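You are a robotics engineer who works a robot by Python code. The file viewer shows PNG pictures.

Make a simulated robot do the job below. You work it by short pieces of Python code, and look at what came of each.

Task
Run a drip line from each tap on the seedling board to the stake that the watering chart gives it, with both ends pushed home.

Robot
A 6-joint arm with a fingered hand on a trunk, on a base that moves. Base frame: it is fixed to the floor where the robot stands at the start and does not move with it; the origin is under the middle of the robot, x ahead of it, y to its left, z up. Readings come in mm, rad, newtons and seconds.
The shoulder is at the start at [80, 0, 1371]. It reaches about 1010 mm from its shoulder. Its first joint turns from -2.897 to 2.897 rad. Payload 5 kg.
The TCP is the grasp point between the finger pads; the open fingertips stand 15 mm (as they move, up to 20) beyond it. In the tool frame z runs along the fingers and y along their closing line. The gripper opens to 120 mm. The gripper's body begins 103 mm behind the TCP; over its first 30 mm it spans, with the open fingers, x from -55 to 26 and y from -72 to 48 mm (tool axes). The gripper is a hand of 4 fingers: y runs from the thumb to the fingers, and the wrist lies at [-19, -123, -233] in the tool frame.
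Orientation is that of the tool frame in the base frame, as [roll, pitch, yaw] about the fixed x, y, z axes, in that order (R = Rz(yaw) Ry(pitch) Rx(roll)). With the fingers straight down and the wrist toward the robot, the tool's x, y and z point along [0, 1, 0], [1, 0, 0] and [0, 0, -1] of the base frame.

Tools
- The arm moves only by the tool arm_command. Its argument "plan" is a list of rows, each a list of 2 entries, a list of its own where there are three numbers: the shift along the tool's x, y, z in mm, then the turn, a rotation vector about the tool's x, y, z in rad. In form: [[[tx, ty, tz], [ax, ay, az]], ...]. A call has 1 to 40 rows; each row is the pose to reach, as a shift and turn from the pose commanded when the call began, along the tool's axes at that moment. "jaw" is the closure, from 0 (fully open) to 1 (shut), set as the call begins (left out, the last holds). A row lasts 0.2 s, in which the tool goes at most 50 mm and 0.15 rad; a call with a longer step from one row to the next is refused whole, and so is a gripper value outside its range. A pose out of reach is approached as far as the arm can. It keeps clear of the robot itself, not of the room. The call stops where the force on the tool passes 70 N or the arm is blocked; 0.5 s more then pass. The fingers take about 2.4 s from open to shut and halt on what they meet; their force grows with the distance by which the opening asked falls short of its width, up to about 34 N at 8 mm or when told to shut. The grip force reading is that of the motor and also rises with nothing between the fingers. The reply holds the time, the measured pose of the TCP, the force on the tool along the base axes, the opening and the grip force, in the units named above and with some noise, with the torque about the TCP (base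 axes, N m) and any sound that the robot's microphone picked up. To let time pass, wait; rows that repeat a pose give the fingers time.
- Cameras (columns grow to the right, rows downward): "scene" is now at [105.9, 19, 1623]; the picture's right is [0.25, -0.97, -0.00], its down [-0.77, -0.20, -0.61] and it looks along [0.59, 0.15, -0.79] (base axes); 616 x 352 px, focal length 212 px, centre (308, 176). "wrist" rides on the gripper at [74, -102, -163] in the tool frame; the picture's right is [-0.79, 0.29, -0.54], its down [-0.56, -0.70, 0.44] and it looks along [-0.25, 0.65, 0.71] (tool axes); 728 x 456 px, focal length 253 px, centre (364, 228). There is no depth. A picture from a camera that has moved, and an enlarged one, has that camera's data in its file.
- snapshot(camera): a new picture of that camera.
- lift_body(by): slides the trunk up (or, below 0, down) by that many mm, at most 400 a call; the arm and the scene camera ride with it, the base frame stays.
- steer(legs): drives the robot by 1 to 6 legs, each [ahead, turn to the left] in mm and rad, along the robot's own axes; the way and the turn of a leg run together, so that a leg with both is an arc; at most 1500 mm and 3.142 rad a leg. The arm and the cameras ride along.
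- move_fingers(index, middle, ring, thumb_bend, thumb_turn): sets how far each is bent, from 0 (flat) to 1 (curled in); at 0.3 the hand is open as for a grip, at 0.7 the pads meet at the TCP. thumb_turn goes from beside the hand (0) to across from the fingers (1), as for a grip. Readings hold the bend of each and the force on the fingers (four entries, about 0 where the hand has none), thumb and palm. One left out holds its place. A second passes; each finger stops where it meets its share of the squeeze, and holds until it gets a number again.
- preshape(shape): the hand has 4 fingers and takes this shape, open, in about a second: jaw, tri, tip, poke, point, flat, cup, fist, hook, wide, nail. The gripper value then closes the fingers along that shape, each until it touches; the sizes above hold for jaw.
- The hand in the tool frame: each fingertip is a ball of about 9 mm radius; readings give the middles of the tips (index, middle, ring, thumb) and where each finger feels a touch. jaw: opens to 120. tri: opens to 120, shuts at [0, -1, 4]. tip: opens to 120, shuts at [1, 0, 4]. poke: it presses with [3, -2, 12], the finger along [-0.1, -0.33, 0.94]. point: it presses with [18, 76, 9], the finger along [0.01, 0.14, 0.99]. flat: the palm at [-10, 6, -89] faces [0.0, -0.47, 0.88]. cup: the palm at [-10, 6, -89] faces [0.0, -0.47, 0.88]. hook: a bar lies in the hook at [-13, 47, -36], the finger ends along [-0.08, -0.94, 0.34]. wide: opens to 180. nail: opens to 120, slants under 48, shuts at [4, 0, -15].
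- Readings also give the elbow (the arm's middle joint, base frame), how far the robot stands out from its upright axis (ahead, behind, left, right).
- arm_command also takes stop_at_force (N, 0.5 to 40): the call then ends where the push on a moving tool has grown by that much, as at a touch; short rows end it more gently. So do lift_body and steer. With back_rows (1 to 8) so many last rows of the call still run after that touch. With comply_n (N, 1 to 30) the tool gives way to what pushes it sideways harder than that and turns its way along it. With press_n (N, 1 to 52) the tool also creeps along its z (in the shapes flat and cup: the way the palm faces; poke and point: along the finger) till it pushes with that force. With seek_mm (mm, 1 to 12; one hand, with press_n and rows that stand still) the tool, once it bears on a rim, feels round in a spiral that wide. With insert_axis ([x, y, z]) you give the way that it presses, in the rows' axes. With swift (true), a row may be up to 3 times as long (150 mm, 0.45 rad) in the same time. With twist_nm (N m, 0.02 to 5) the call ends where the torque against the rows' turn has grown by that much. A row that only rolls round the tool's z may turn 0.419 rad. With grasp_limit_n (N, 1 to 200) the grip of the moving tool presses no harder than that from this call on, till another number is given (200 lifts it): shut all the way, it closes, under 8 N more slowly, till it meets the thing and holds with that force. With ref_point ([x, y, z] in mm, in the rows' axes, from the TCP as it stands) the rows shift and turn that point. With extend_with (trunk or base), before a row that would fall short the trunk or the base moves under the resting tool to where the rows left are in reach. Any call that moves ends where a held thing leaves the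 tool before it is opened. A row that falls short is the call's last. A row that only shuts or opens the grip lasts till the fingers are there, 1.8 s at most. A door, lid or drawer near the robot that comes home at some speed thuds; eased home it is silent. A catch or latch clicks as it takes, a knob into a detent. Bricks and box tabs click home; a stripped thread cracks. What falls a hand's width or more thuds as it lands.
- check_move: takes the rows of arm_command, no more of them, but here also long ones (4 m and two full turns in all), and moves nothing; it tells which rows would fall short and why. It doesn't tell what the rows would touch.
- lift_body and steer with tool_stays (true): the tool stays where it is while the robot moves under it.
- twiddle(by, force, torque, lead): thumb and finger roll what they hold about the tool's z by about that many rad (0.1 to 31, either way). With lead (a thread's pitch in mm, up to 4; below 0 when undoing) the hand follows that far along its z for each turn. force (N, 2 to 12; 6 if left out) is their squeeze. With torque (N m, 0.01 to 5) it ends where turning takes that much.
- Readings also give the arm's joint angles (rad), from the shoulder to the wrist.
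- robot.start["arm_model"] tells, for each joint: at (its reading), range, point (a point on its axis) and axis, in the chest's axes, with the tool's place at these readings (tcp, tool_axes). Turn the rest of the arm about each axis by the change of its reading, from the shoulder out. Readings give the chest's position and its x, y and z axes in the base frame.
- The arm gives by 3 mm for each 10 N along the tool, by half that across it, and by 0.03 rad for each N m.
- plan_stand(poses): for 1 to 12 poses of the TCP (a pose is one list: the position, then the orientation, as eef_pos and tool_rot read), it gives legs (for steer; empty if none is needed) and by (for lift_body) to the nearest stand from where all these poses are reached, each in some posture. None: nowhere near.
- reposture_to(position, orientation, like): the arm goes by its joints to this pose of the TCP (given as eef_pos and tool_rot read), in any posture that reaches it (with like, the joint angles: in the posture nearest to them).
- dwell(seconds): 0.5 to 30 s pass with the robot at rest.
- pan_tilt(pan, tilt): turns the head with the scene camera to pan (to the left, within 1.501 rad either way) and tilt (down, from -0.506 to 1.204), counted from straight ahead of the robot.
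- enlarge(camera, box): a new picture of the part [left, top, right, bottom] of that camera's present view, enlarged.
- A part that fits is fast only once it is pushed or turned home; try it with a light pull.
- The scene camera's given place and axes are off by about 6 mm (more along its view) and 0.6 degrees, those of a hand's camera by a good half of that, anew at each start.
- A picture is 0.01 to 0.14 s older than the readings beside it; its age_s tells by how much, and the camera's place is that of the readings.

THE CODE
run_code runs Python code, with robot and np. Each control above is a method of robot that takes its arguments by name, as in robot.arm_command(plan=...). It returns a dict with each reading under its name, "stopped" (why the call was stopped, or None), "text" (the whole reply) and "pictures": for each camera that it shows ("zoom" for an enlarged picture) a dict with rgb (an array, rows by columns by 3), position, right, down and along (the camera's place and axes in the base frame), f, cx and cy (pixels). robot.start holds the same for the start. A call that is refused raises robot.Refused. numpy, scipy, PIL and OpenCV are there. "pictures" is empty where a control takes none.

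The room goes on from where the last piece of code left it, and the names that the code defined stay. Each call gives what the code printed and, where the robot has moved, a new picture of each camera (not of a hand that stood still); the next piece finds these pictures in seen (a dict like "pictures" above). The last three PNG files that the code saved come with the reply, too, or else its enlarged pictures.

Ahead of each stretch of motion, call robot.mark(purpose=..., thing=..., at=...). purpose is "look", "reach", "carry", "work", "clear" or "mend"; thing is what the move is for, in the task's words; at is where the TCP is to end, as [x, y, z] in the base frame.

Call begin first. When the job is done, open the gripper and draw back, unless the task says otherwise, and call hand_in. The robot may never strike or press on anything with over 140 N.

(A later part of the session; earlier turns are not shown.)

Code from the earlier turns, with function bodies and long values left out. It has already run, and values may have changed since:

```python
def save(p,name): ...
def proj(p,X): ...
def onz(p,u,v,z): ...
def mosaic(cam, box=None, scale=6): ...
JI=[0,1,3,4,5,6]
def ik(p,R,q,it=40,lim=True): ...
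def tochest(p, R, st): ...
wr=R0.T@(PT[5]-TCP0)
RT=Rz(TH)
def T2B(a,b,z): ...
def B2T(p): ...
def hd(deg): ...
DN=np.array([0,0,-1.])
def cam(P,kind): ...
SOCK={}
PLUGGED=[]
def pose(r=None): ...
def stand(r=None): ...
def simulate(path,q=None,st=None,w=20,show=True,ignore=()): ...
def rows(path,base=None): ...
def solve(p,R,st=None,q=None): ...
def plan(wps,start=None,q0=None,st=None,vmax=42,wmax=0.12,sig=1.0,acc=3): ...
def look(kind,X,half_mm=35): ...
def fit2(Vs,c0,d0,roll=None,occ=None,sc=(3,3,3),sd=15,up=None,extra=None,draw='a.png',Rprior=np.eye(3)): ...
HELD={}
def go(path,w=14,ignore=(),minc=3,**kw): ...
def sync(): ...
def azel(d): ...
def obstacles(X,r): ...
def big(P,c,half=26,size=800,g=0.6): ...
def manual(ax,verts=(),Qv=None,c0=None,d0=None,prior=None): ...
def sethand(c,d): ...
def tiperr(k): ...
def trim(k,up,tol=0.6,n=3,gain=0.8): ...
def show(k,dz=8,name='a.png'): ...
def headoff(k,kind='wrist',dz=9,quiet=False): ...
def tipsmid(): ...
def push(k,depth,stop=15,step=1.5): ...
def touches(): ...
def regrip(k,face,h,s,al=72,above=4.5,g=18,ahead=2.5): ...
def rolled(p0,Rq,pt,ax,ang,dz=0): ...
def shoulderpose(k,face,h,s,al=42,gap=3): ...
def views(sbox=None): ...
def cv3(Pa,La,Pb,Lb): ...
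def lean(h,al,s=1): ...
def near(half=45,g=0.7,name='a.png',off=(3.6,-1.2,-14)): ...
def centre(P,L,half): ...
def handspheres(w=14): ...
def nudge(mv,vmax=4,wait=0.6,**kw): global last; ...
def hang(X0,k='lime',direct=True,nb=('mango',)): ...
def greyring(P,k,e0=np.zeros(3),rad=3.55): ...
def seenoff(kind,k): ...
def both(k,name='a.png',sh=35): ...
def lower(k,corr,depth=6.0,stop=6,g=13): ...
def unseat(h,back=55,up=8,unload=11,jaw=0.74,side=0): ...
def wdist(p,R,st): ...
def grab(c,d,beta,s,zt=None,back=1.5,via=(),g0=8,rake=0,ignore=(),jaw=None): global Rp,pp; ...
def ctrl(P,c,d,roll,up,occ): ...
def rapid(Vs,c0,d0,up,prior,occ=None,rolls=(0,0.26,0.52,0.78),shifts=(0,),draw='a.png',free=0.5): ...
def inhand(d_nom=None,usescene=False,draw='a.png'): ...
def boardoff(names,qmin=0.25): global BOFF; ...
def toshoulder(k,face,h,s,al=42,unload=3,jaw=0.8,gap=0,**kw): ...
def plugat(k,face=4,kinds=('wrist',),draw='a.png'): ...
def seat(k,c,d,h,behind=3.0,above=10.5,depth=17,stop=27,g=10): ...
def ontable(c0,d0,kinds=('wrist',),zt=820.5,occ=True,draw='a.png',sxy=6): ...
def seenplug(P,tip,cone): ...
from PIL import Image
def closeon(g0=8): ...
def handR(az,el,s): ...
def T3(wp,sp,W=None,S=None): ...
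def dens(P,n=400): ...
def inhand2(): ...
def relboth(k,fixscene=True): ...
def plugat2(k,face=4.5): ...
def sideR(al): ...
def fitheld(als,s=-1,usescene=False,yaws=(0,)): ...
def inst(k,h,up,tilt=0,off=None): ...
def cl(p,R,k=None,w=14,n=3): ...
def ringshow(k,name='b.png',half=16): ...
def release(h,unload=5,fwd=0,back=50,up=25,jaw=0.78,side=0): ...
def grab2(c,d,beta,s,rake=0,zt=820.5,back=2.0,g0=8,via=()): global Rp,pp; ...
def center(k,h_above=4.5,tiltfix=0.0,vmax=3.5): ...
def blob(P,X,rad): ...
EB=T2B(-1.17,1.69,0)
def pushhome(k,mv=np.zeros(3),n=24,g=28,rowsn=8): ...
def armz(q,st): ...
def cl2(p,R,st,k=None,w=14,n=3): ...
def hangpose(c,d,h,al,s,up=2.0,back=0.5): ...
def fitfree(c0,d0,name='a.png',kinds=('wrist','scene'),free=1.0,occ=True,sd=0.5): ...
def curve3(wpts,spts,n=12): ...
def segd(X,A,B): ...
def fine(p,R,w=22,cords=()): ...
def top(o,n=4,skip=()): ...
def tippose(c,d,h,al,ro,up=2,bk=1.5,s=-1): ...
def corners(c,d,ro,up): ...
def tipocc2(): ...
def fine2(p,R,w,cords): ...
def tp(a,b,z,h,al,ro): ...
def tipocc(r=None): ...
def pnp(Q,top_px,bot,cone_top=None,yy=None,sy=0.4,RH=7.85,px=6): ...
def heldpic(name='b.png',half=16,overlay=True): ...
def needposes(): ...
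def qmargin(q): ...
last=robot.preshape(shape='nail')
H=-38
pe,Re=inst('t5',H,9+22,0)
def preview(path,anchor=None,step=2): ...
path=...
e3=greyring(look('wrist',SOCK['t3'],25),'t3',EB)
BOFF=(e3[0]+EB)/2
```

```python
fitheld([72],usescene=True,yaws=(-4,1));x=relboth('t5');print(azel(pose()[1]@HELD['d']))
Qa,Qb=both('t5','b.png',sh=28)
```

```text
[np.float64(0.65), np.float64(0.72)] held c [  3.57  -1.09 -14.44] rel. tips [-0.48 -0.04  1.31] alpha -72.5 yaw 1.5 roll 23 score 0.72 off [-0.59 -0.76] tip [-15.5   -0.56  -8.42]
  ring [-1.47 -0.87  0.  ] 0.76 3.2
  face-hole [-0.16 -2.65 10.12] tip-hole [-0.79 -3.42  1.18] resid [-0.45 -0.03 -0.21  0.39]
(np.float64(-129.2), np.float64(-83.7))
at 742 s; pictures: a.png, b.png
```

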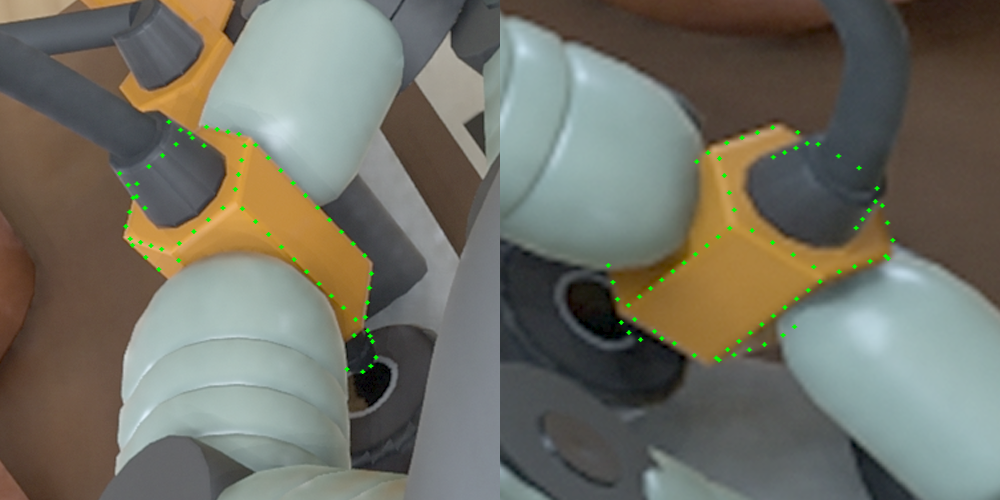

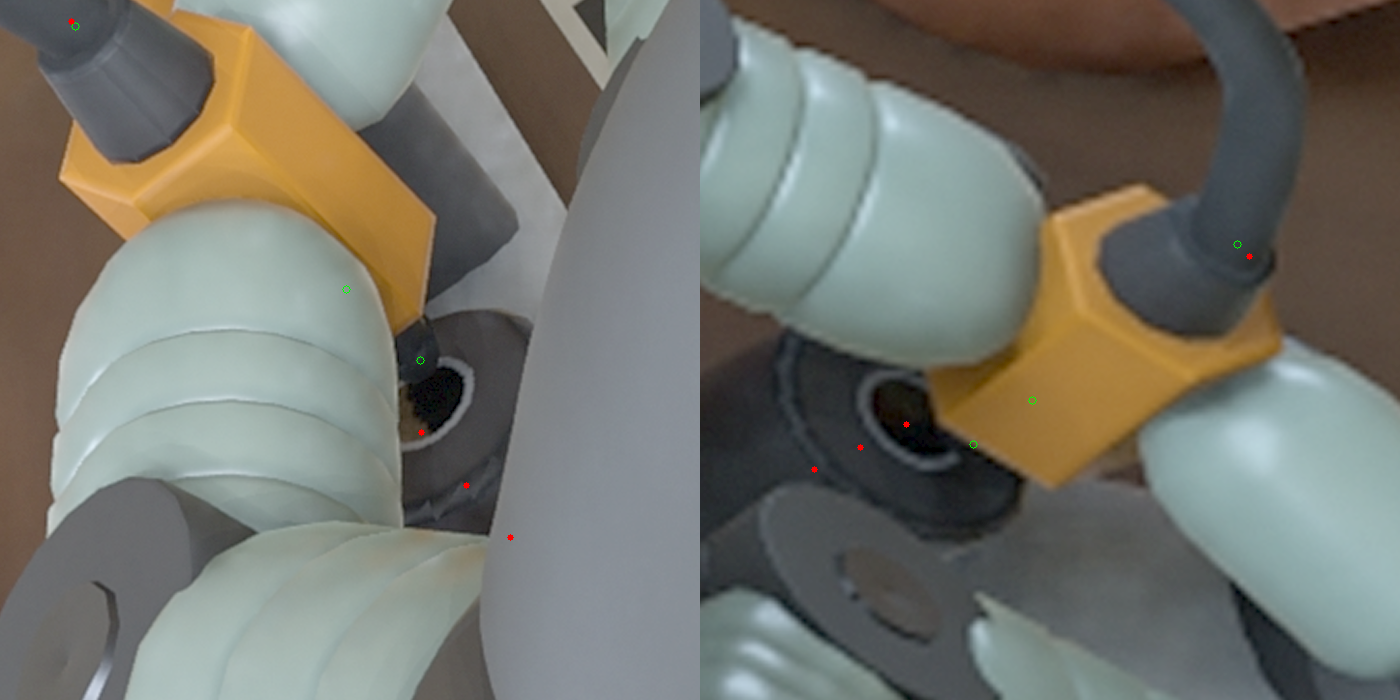

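```python
def fixat(k,x,h=3.0,tiltfix=1.0):
    """x: measured tip - hole"""
    global BOFF
    pn,Rn=pose();tip=HELD['c']+20*HELD['d'];BOFF=pn+Rn@tip-x-SOCK[k];center(k,h,tiltfix,vmax=2.5)
fixat('t5',T2B(-1.0,-2.9,1.5)-T2B(0,0,0),3.0);print(B2T(BOFF))
fitheld([72],usescene=True,yaws=(1,));x=relboth('t5');print(azel(pose()[1]@HELD['d']))
Qa,Qb=both('t5','b.png',sh=28)
```

```text
tiperr [0.71 0.33 4.14] [-0.9, 0.2, -0.5]
[-2.14  1.88  1.65]
[np.float64(0.77)] held c [  3.26  -0.68 -13.86] rel. tips [-0.79  0.37  1.89] alpha -72.5 yaw 1.7 roll 23 score 0.72 off [0.45 0.32] tip [-15.8   -0.08  -7.86]
  ring [ 0.19 -0.67  0.  ] 0.82 3.26
  face-hole [-0.04 -1.63 11.92] tip-hole [-0.1  -1.63  2.92] resid [-0.84 -0.06 -0.42  0.69]
(np.float64(179.0), np.float64(-89.6))
at 744 s; pictures: scene, wrist, a.png, b.png
```

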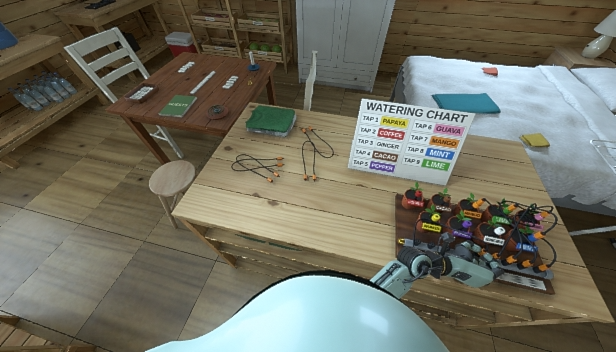

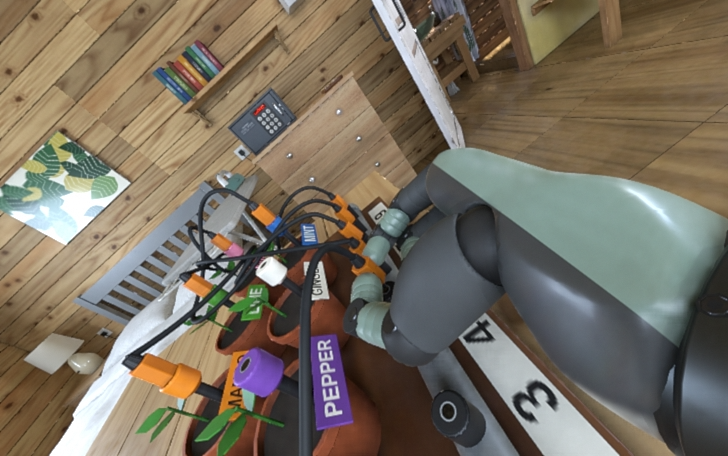

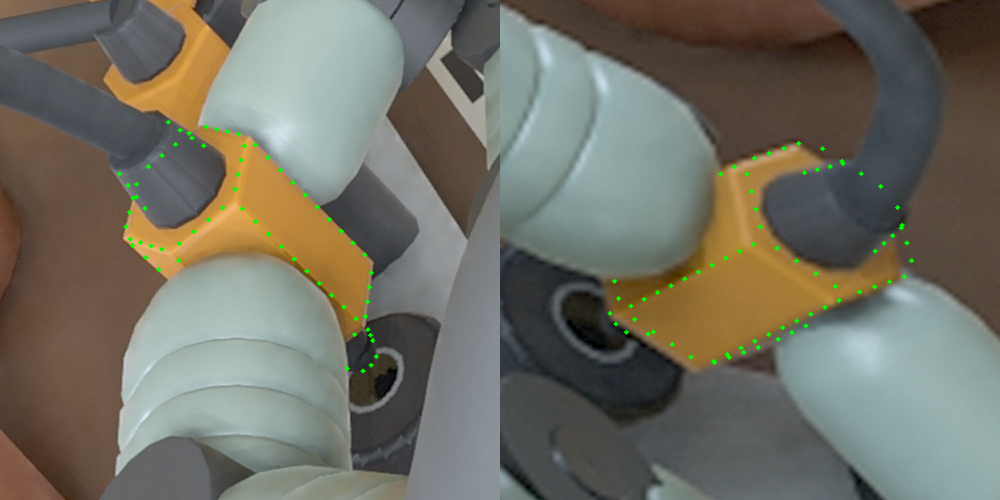

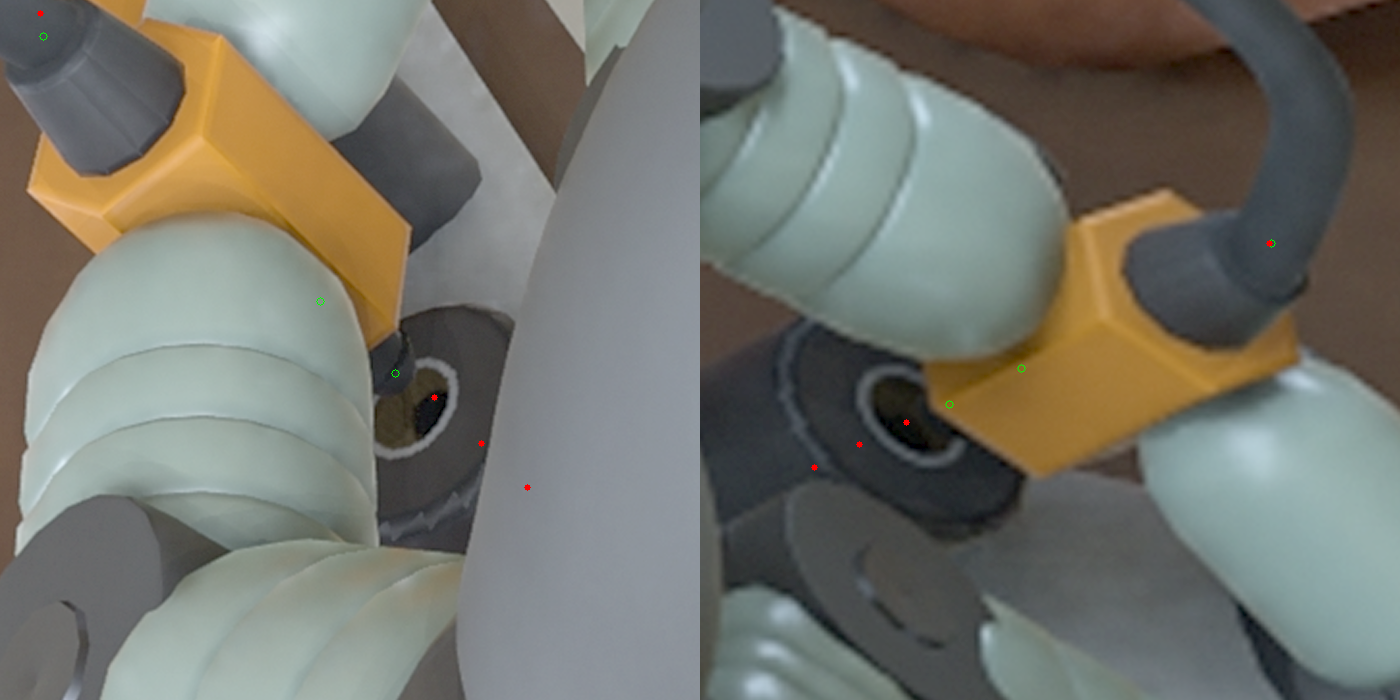

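```python
pn,Rn=pose();BOFF=pn+Rn@(HELD['c']+20*HELD['d'])-(T2B(-1.0,0.2,4.0)-T2B(0,0,0))-SOCK['t5'];print(B2T(BOFF))
lower('t5',-tiperr('t5')*[1,1,0],depth=8,stop=6,g=22);touches()
fitheld([72],yaws=(1,));e=ringshow('t5');print(B2T(tiperr('t5')),azel(pose()[1]@HELD['d']))
```

```text
[-0.38  1.37  1.31]
t 745.5 T [ 578.13 -599.19  891.02] F [-0.4, 0.5, -1.4] Tq [0.0, -0.05, -0.03] w 8.3 gf 21.9 ff [17.9, 0.0, 0.0, 0.0, 18.9, 0.1] tips [7.6, 11.5, -15.3] [4.6, -14.3, -16.5] q [0.693, -0.065, 0.0, 1.861, -0.909, -0.782, 2.321] stop: stopped in row 8: the force on the tool changed by as much as was asked; the commanded pose now lies on the row's line, as far along as the tool got
   > touch: [[4.9, 5.3, -13.8], -, -, [4.3, -7.6, -15.9]]
   > joints allow a turn about the tool's z of: [1.745, -0.698]
   > stopped in row 8: the force on the tool changed by as much as was asked; the commanded pose now lies on the row's line, as far along as the tool got
   miss [-0.3   0.24  2.77] [-0.07  0.17 -0.08]
tip [-0.33  0.26 -5.2 ]
   touch offsets [-2.7 -6.2  1.5] [-0.3  6.7  0.6]
[np.float64(0.63)] held c [  4.22  -0.66 -14.83] rel. tips [-1.88  0.74  1.07] alpha -74.3 yaw 1.6 roll 21 score 0.62 off [0. 0.] tip [-15.02  -0.11  -9.41]
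ring [-1.29  1.08  0.  ] 0.31 3.2
[-1.3   1.01 -3.98] (np.float64(147.7), np.float64(-87.8))
at 746 s; pictures: scene, wrist, a.png, b.png
```

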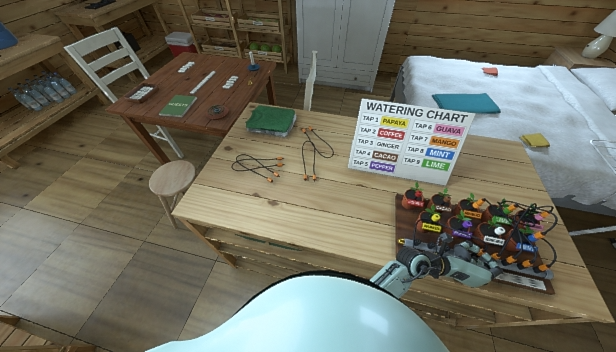

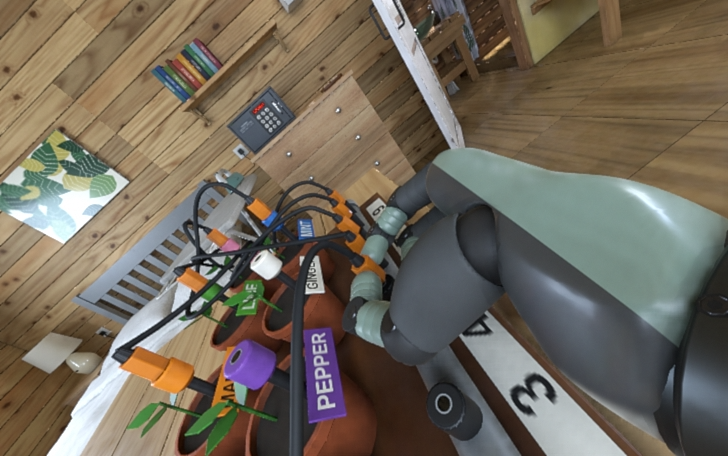

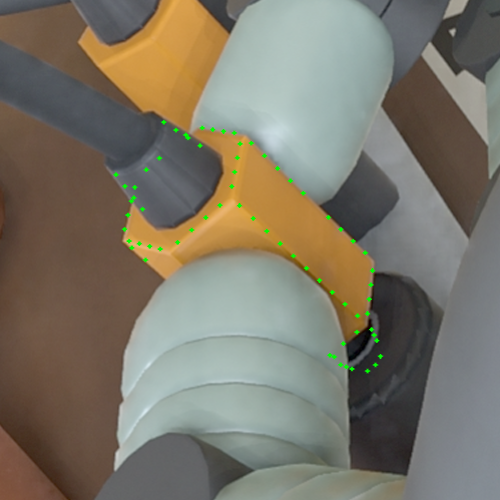

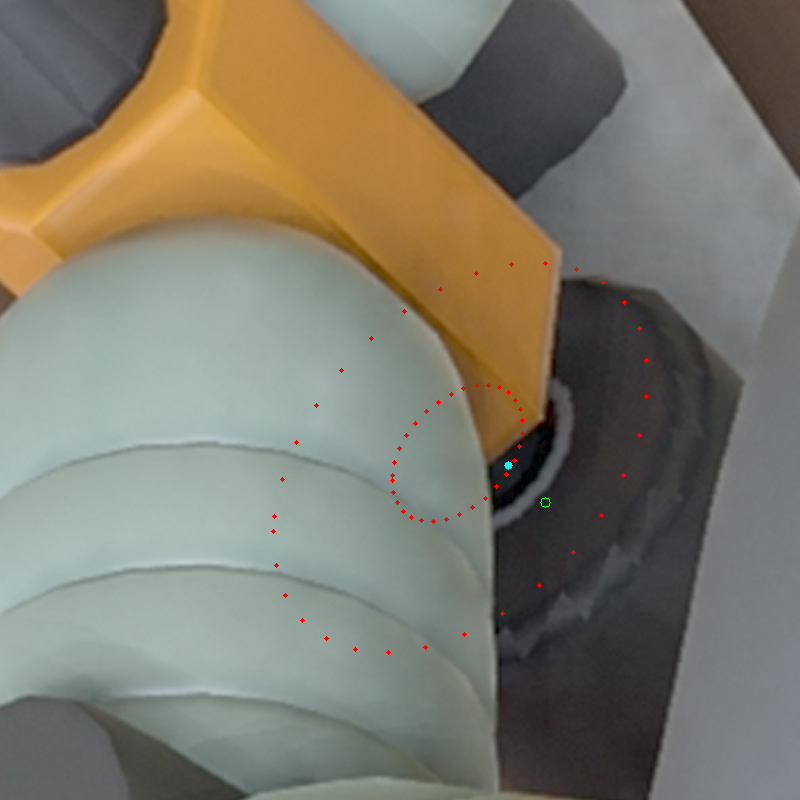

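```python
snap=pushhome('t5',mv=hd(148)*0.5,n=24,g=30);print(snap);touches()
e=ringshow('t5')
```

```text
t 747.5 T [ 578.77 -599.53  882.66] F [-0.6, -2.7, 22.5] Tq [-0.02, 0.28, -0.02] w 8.8 gf 30.0 ff [29.9, 0.0, 0.0, 0.0, 31.5, 0.0] tips [6.6, 11.8, -14.7] [6.8, -13.7, -18.3] q [0.696, -0.065, 0.0, 1.82, -0.951, -0.745, 2.374] stop: None
   > mean force: [-1.04, -2.09, 18.7]
   > touch: [[4.4, 6.2, -13.8], -, -, [6.4, -6.6, -16.1]]
   > joints allow a turn about the tool's z of: [1.745, -0.524]
   > heard: snap
   miss [ 1.06 -0.61 -8.36] [-0.37 -0.62  0.22]
tips mid [-0.67  1.   10.36]
True
   touch offsets [-2.2 -5.6  0.9] [-0.4  7.1  2.2]
ring [0.85 1.22 0.  ] 0.0 3.15
at 747 s; pictures: scene, wrist, b.png
```

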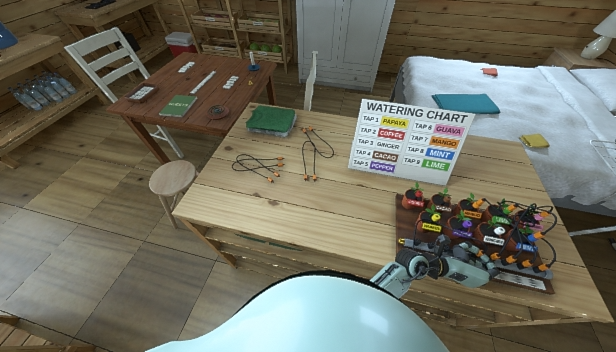

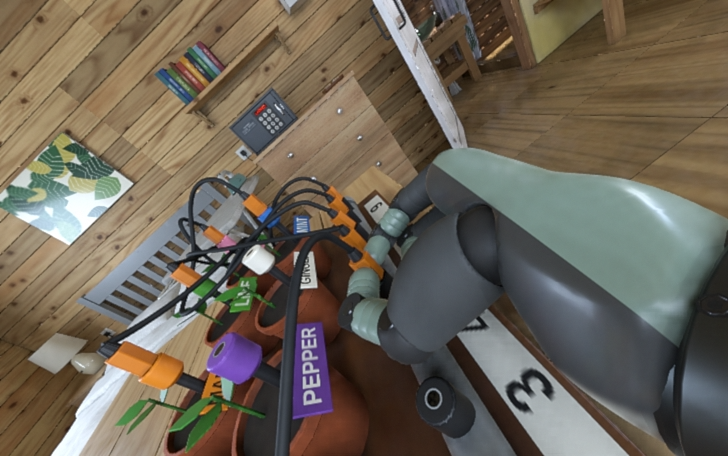

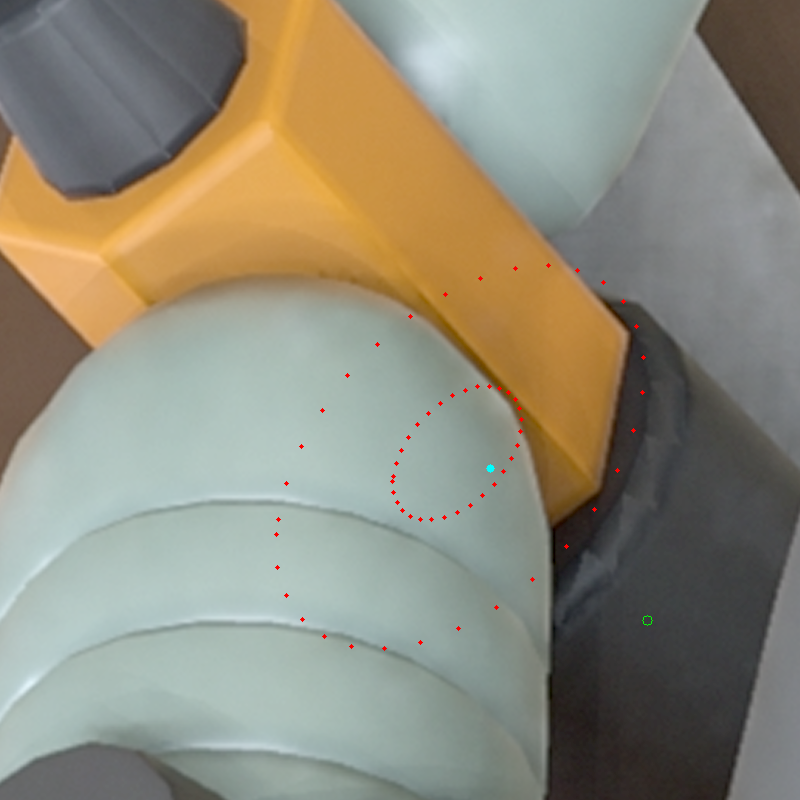

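```python
release(H,unload=9,back=45,up=32,jaw=0.80);PLUGGED.append('t5')
Sm=cam(mosaic('scene',[350,190,510,300],6),'scene');save(Sm,'s.png')
```

```text
t 749.8 T [ 545.26 -571.85  911.5 ] F [-0.5, 0.8, -0.3] Tq [-0.03, 0.0, 0.0] w 26.4 gf 0.0 ff [0.0, 0.1, 0.1, 0.1, 0.1, 0.0] tips [3.8, 21.8, -14.6] [3.3, -22.9, -15.9] q [0.7, -0.164, 0.0, 2.016, -0.86, -0.81, 2.255] stop: None
   > joints allow a turn about the tool's z of: [1.745, -0.698]
   miss [  1.95  -0.02 -12.16] [ 0.41  0.63 -0.25]
at 750 s; pictures: scene, wrist, s.png
```

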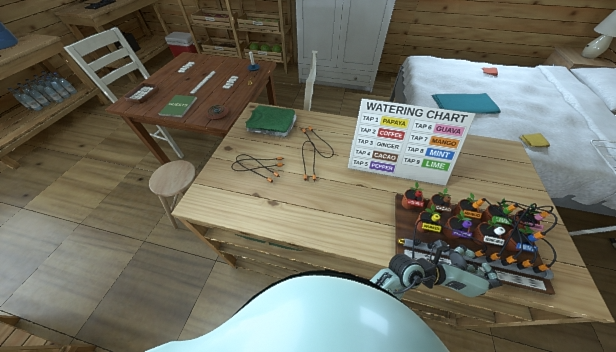

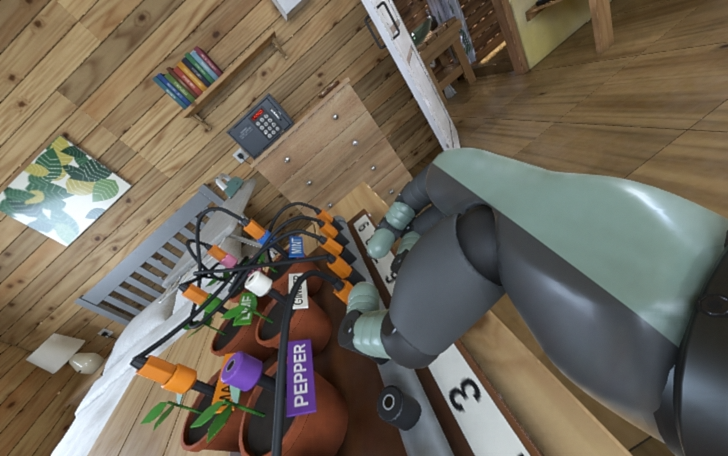

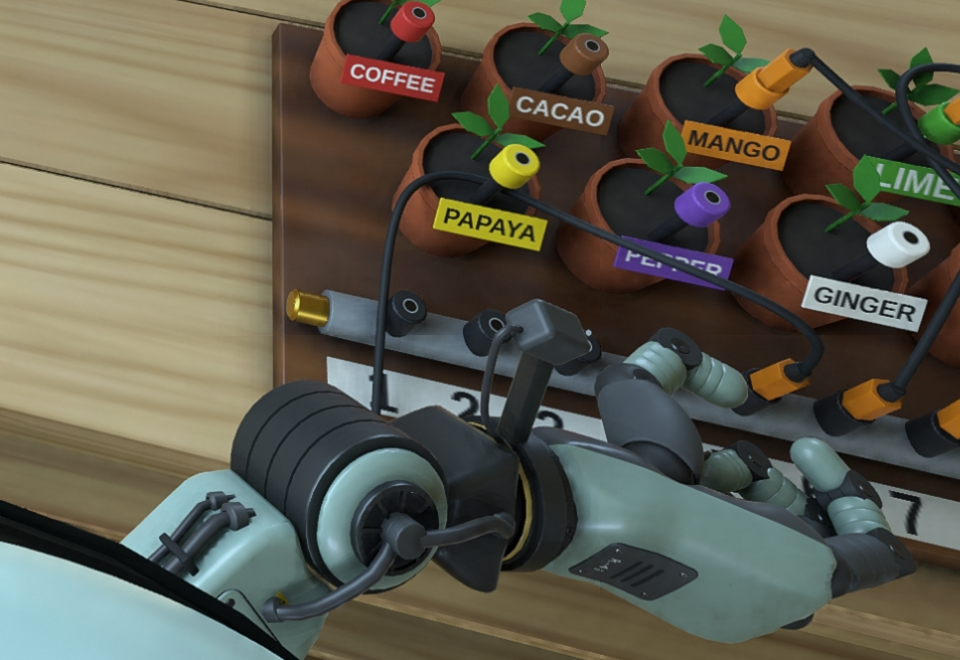

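```python
for u,z_ in [((378,410),850),((380,340),865),((392,230),893),((430,178),897)]: print(B2T(onz(Sm,*u,z_)).round())
for al in (20,30,45):
  for h in (-20,-40,-60):
    out=[]
    for z_ in (900,805):
        p,R=tippose(T2B(450,-408,z_),DN,h,al,0);q=solve(p,R);out.append(None if q is None else q[JI])
    print(al,h,*out)
```

```text
[ 519. -404.  850.]
[ 553. -401.  865.]
[ 607. -400.  893.]
[ 643. -421.  897.]
20 -20 [ 0.55 -0.2   2.53 -0.58 -1.81  1.18] [ 0.55 -0.33  2.32 -0.56 -1.52  1.37]
20 -40 [ 0.41 -0.09  2.43 -0.82 -2.04  1.46] [ 0.41 -0.22  2.23 -0.74 -1.8   1.71]
20 -60 [ 0.37  0.04  2.29 -0.97 -2.25  1.68] [ 0.37 -0.08  2.11 -0.81 -2.06  1.97]
30 -20 [ 0.59 -0.34  2.56 -0.51 -1.57  1.33] [ 0.59 -0.45  2.33 -0.53 -1.27  1.5 ]
30 -40 [ 0.37 -0.21  2.47 -0.81 -1.86  1.66] [ 0.37 -0.32  2.25 -0.77 -1.63  1.89]
30 -60 [ 0.3  -0.06  2.33 -1.   -2.13  1.87] [ 0.3  -0.17  2.12 -0.87 -1.94  2.15]
45 -20 [ 0.66 -0.53  2.54 -0.45 -1.13  1.52] [ 0.66 -0.58  2.28 -0.54 -0.86  1.7 ]
45 -40 [ 0.3  -0.4   2.46 -0.88 -1.58  1.99] [ 0.3  -0.46  2.21 -0.9  -1.38  2.23]
45 -60 [ 0.18 -0.2   2.32 -1.08 -1.94  2.18] [ 0.18 -0.27  2.09 -1.   -1.79  2.45]
at 750 s; pictures: none, as the robot has not moved
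```

```python
ph,Rh=tippose(T2B(452,-412,900),DN,-38,25,0)
robot.mark(purpose='reach',thing='free end of the drip line from tap 5',at=T2B(450,-408,810).round().tolist())
path=plan([(T2B(505,-530,935),None),(ph,Rh,'j')],vmax=36,wmax=0.12,sig=1.0)
go(path+[path[-1]],w=24)
W0,Sm=views([350,190,510,300])
```

```text
rows 10 ikerr 0.0 margin 0.08 dq 0.18 min|j6| 0.88 wd 455 qend [ 0.42 -0.15  2.46 -0.79 -1.92  1.52] [('t3', (34, 0)), ('t4', (36, 0)), ('t5', (39, 0)), ('pipe', (52, 0))]
t 752.1 T [ 446.14 -407.33  905.03] F [-0.5, 0.1, -0.3] Tq [-0.03, -0.02, 0.01] w 26.4 gf 0.1 ff [0.1, 0.1, 0.0, 0.0, 0.0, 0.0] tips [3.8, 21.8, -14.6] [3.3, -22.9, -15.9] q [0.424, -0.166, 0.0, 2.468, -0.778, -1.915, 1.522] stop: None
   > joints allow a turn about the tool's z of: [0.0, -0.175]
   miss [-2.63  2.14 -0.17] [-0.01 -0.06  0.21]
at 752 s; pictures: scene, wrist, w.png, s.png
```

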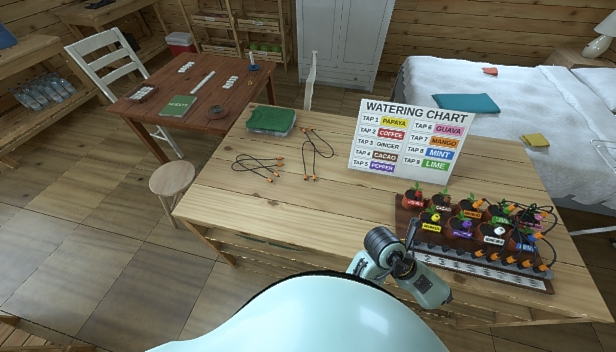

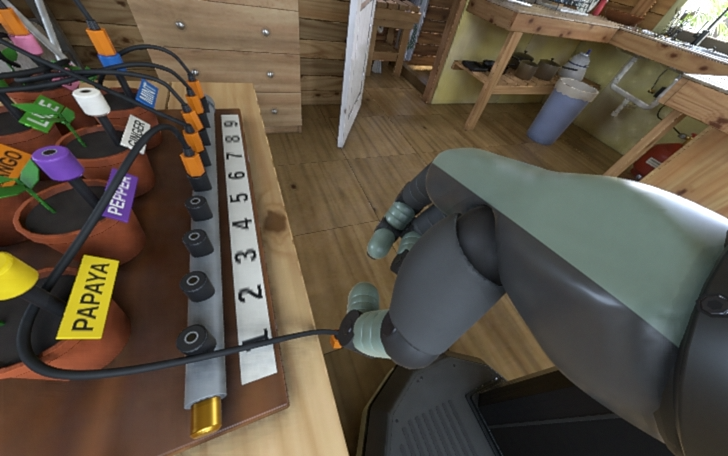

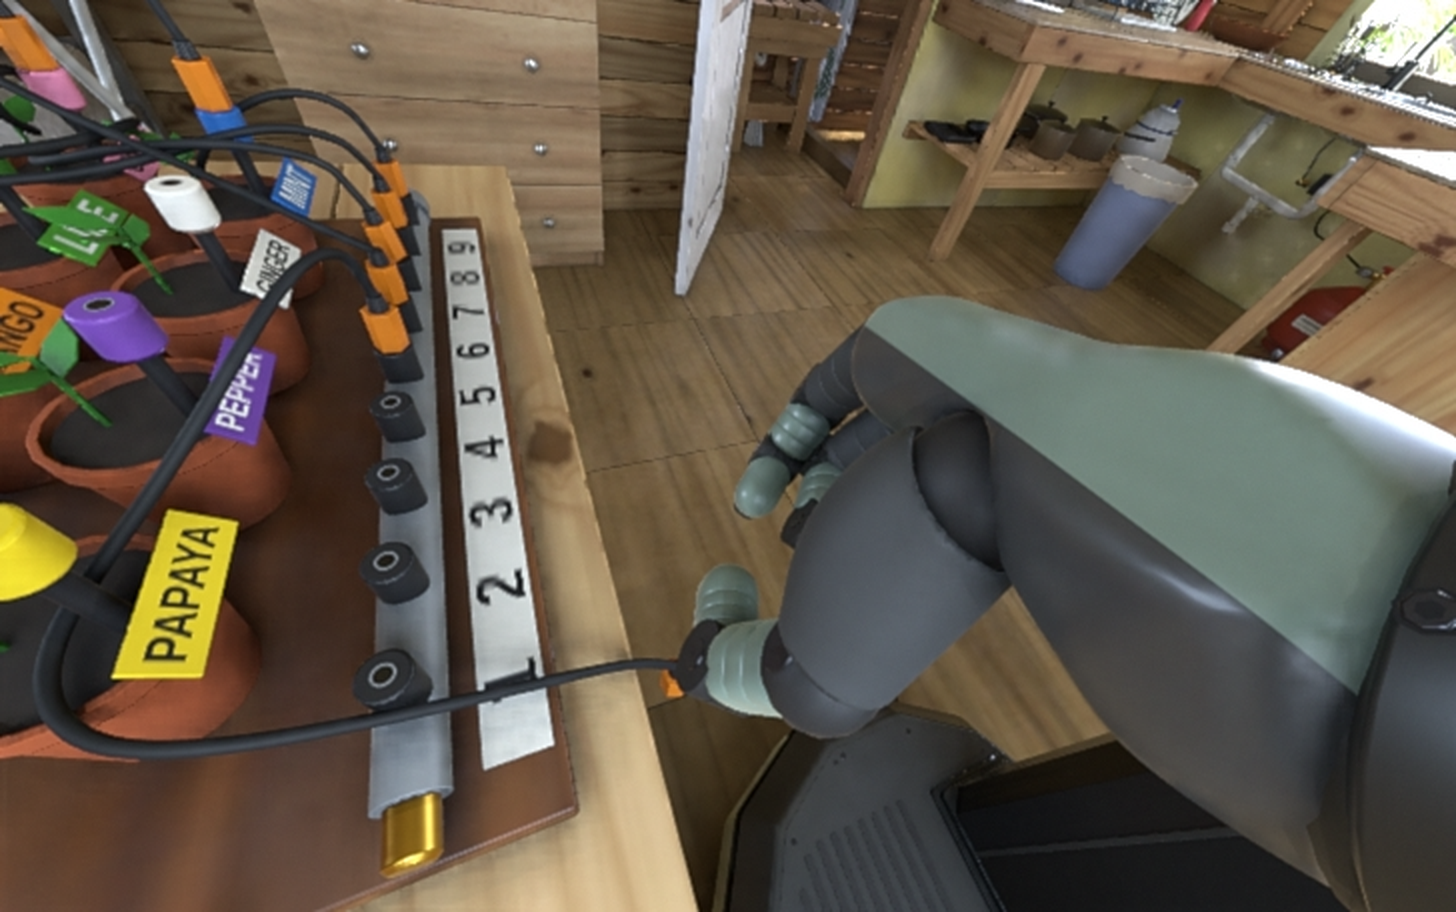

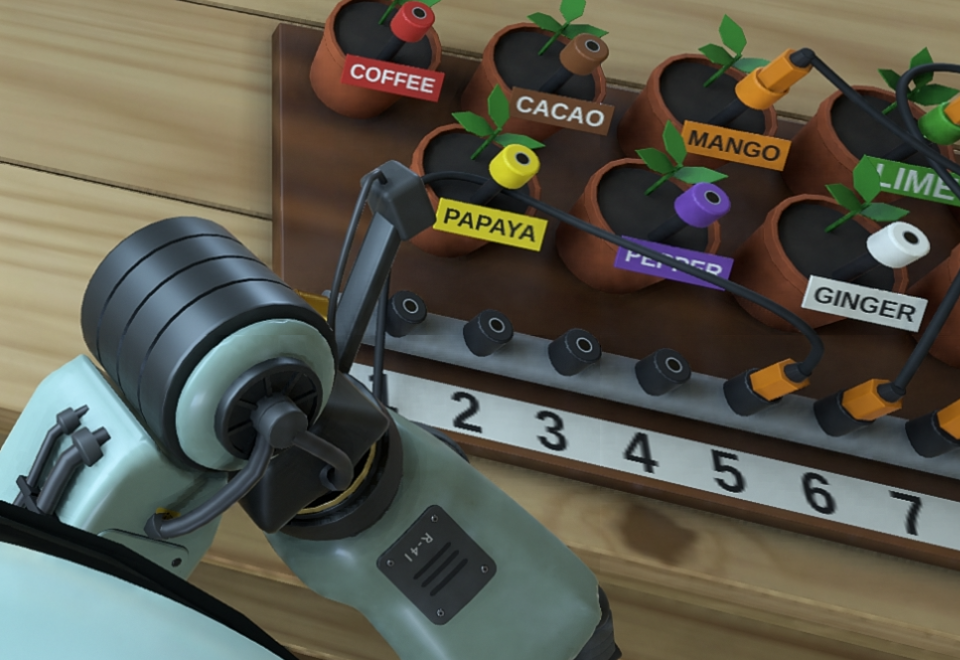

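```python
Wm=cam(mosaic('wrist',[290,305,380,365],6),'wrist');Image.fromarray(Wm['rgb']).resize((1080,720),Image.LANCZOS).save('a.png')
print(B2T(W0['position']))
for z_ in (860,845,830,815,800): print(z_,[B2T(onz(W0,u[0]/2-.25,u[1]/2-.25,z_)).round()[:2] for u in [(410,715),(520,686),(630,664),(680,664),(668,686)]])
Sm0=Sm
C5=curve3([(300,738),(410,715),(520,686),(630,664)],[(381,320),(379,360),(378,400)]);print([B2T(x).round() for x in C5])
print('edge',[B2T(onz(W0,u[0]/2-.25,u[1]/2-.25,820)).round()[:2] for u in [(583,470),(634,664),(690,880)]])
```

```text
[ 505.96 -326.65 1078.62]
860 [array([ 566., -401.]), array([ 529., -399.]), array([ 487., -394.]), array([ 467., -388.]), array([ 474., -381.])]
845 [array([ 570., -406.]), array([ 530., -404.]), array([ 485., -399.]), array([ 464., -392.]), array([ 472., -385.])]
830 [array([ 575., -411.]), array([ 532., -409.]), array([ 484., -403.]), array([ 462., -396.]), array([ 470., -388.])]
815 [array([ 579., -416.]), array([ 533., -414.]), array([ 483., -408.]), array([ 459., -400.]), array([ 468., -392.])]
800 [array([ 583., -421.]), array([ 535., -419.]), array([ 481., -413.]), array([ 456., -404.]), array([ 465., -396.])]
[array([ 536., -378.,  925.]), array([ 522., -383.,  908.]), array([ 493., -373.,  929.])]
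edge [array([ 482., -530.]), array([ 481., -406.]), array([ 481., -319.])]
at 752 s; pictures: a.png
```

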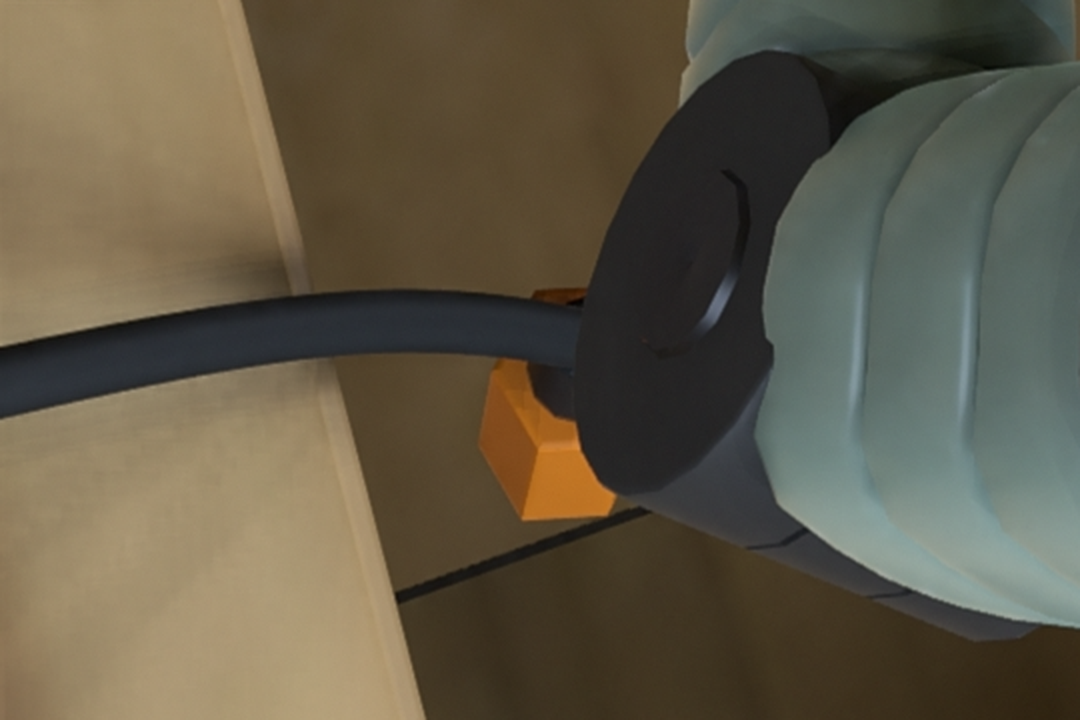

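```python
cF=T2B(457,-399,795);SHAPE='tip'
_obst=obstacles
def edgeclear(p,R,w=24):
    S=handspheres(w);T=(p+S[:,:3]@R.T)@RT;q=np.stack([481-T[:,0],T[:,2]-820],1);return (np.linalg.norm(np.maximum(q,0),axis=1)+np.minimum(q.max(1),0)-S[:,3]).min()
for s_ in (-1,1):
  for al in (15,25,35):
    for h in ((-15,-25,-35) if s_<0 else (-25,-10,5)):
        p,R=tippose(cF,DN,h,al,0,s=s_);q=solve(p,R)
        print(s_,al,h,q[JI],'edge %.0f'%edgeclear(p,R),robot.check_move(plan=rows([(p,R)]))['text'].split('\n')[0][:70] if s_<0 else '')
    for h in (0,-20,-40):
        p,R=tippose(SOCK['pepper']+[0,0,11],DN,h,al,0,s=s_);print('      pepper',h,cl2(p,R,stand(),'pepper',w=14,n=2))
SHAPE='nail'
```

```text
-1 15 -15 [ 0.53 -0.31  2.3  -0.55 -1.55  1.27] edge 10 would fall short: row 1 (row 1: the arm would meet the robot's body; s
-1 15 -25 [ 0.46 -0.26  2.26 -0.64 -1.69  1.45] edge 3 every row is in reach
-1 15 -35 [ 0.41 -0.2   2.21 -0.71 -1.82  1.6 ] edge -3 every row is in reach
      pepper 0 (array([ 0.67,  0.4 ,  1.99, -0.35, -1.77,  0.79]), [('pot pepper', 41.4), ('papaya', 49.1)])
      pepper -20 (array([ 0.58,  0.45,  1.9 , -0.6 , -1.88,  1.09]), [('pot pepper', 41.2), ('papaya', 48.7)])
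      pepper -40 (array([ 0.52,  0.54,  1.75, -0.77, -2.02,  1.39]), [('pot pepper', 41.0), ('papaya', 53.4)])
-1 25 -15 [ 0.58 -0.42  2.32 -0.5  -1.32  1.37] edge 11 would fall short: row 1 (row 1: the arm would meet the robot's body; s
-1 25 -25 [ 0.46 -0.37  2.29 -0.63 -1.48  1.6 ] edge 6 would fall short: row 1 (row 1: the arm would meet the robot's body; s
-1 25 -35 [ 0.38 -0.31  2.24 -0.72 -1.65  1.77] edge -1 would fall short: row 1 (row 1: the arm would meet the robot's body; s
      pepper 0 (array([ 0.73,  0.32,  2.06, -0.22, -1.65,  0.88]), [('pot pepper', 41.2), ('papaya', 48.9)])
      pepper -20 (array([ 0.6 ,  0.36,  2.01, -0.53, -1.75,  1.2 ]), [('pot pepper', 41.0), ('papaya', 46.2)])
      pepper -40 (array([ 0.5 ,  0.44,  1.87, -0.76, -1.9 ,  1.5 ]), [('pot pepper', 40.8), ('papaya', 49.7)])
-1 35 -15 [ 0.64 -0.52  2.3  -0.46 -1.05  1.47] edge 11 would fall short: row 1 (row 1: the arm would meet the robot's body; s
-1 35 -25 [ 0.47 -0.47  2.28 -0.66 -1.25  1.77] edge 8 would fall short: row 1 (row 1: the arm would meet the robot's body; s
-1 35 -35 [ 0.35 -0.41  2.24 -0.78 -1.46  1.97] edge 1 would fall short: row 1 (row 1: the arm would meet the robot's body; s
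      pepper 0 (array([ 0.78,  0.23,  2.11, -0.1 , -1.49,  0.95]), [('pot pepper', 41.1), ('papaya', 48.6)])
      pepper -20 (array([ 0.62,  0.25,  2.08, -0.47, -1.59,  1.31]), [('pot pepper', 40.8), ('papaya', 43.1)])
      pepper -40 (array([ 0.49,  0.34,  1.95, -0.76, -1.75,  1.62]), [('pot pepper', 40.7), ('papaya', 44.7)])
1 15 -25 [ 1.13  0.08  1.95  0.79 -2.15 -1.95] edge 6 
1 15 -10 [ 1.09  0.15  1.86  0.77 -2.28 -2.15] edge 11 
1 15 5 [ 1.04  0.21  1.78  0.71 -2.4  -2.36] edge 13 
      pepper 0 (array([ 0.93,  0.87,  1.13,  0.76, -2.28, -2.16]), [('pot pepper', 42.3), ('ginger', 49.3)])
      pepper -20 (array([ 0.96,  0.76,  1.35,  0.82, -2.15, -1.82]), [('pot pepper', 41.4), ('papaya', 50.1)])
      pepper -40 (array([ 0.96,  0.66,  1.55,  0.78, -2.02, -1.51]), [('pot pepper', 41.0), ('papaya', 53.2)])
1 25 -25 [ 1.2   0.    2.01  0.86 -2.06 -2.09] edge 7 
1 25 -10 [ 1.17  0.09  1.91  0.86 -2.21 -2.27] edge 12 
1 25 5 [ 1.13  0.17  1.81  0.82 -2.34 -2.46] edge 13 
      pepper 0 (array([ 0.98,  0.8 ,  1.25,  0.89, -2.23, -2.2 ]), [('pot pepper', 42.4), ('ginger', 49.1)])
      pepper -20 (array([ 0.99,  0.68,  1.49,  0.9 , -2.08, -1.88]), [('pot pepper', 41.5), ('papaya', 47.4)])
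      pepper -40 (array([ 0.98,  0.57,  1.7 ,  0.8 , -1.93, -1.59]), [('pot pepper', 41.2), ('papaya', 48.8)])
1 35 -25 [ 1.28 -0.08  2.04  0.94 -1.97 -2.25] edge 7 
1 35 -10 [ 1.26  0.03  1.92  0.95 -2.15 -2.4 ] edge 12 
1 35 5 [ 1.21  0.13  1.8   0.93 -2.3  -2.57] edge 13 
      pepper 0 (array([ 1.03,  0.73,  1.33,  1.  , -2.16, -2.27]), [('pot pepper', 42.6), ('ginger', 48.8)])
      pepper -20 (array([ 1.04,  0.59,  1.59,  0.97, -1.99, -1.97]), [('pot pepper', 41.6), ('papaya', 44.6)])
      pepper -40 (array([ 1.01,  0.47,  1.81,  0.83, -1.81, -1.69]), [('pot pepper', 41.3), ('papaya', 43.3)])
at 752 s; pictures: scene, wrist
```

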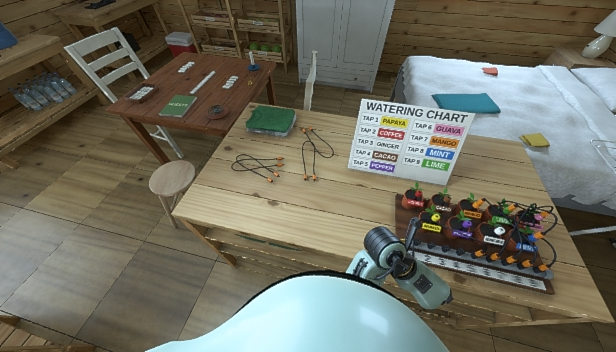

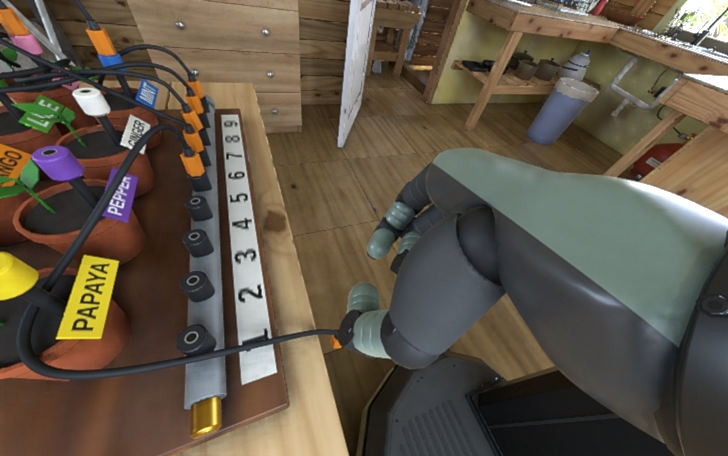

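```python
last=robot.preshape(shape='tip');sync();SHAPE='tip'
pg,Rg=tippose(cF,DN,-25,16,0);ppre=pg+[0,0,42]-hd(-25)*8
path=plan([(ppre,Rg,'j')],vmax=10,wmax=0.05,sig=0.8)
go(path+[path[-1]]*2,w=24,jaw=0.80,ignore=('table',))
V=look('wrist',cF,40);Q=big(V,cF,36,900,0.6);Image.fromarray(Q['show']).save('b.png')
res=[]
for dz in (-8,0,8):
    c1=onz(V,*proj(V,cF),795+dz);c,d,ro,cost,off=fit2([V],c1,DN,None,tipocc(),sc=(10,10,10),sd=20,draw=None);c1=c.copy()
    c,d,ro,sc,off=rapid([V],c,d,hd(0),lambda c,d: np.r_[(c-c1)/10,(d-DN)/0.3],tipocc(),draw='a.png');print(B2T(c),azel(d),round(sc,2),corners(c,d,ro,hd(0))[::2])
```

```text
rows 11 ikerr 0.0 margin 0.09 dq 0.02 min|j6| 1.78 wd 356 qend [ 0.46 -0.24  2.38 -0.65 -1.78  1.38] [('board', (51, 10)), ('pipe', (86, 10)), ('t1', (93, 0)), ('t2', (110, 0))]
t 755.5 T [ 447.05 -395.23  842.49] F [0.0, 0.5, -0.6] Tq [0.01, 0.02, -0.03] w 23.3 gf 0.0 ff [0.0, 0.1, 0.1, 0.0, 0.0, 0.1] tips [0.8, 20.6, 4.8] [0.5, -23.9, 3.4] q [0.464, -0.241, 0.0, 2.372, -0.651, -1.777, 1.375] stop: None
   > mean force: [0.39, 0.49, -0.27]
   > joints allow a turn about the tool's z of: [0.175, 0.0]
   miss [ 0.53 -1.12 -0.08] [-0.08 -0.02 -0.07]
[ 460.24 -400.92  791.52] (np.float64(-121.7), np.float64(-88.6)) 0.81 [np.float64(-136.0), np.float64(-76.0), np.float64(-16.0), np.float64(44.0), np.float64(104.0), np.float64(164.0)]
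[ 460.25 -400.91  791.53] (np.float64(-121.5), np.float64(-88.6)) 0.81 [np.float64(-136.0), np.float64(-76.0), np.float64(-16.0), np.float64(44.0), np.float64(104.0), np.float64(164.0)]
[ 460.25 -400.91  791.56] (np.float64(-122.0), np.float64(-88.6)) 0.81 [np.float64(-136.0), np.float64(-76.0), np.float64(-16.0), np.float64(44.0), np.float64(104.0), np.float64(164.0)]
at 756 s; pictures: scene, wrist, b.png, a.png
```

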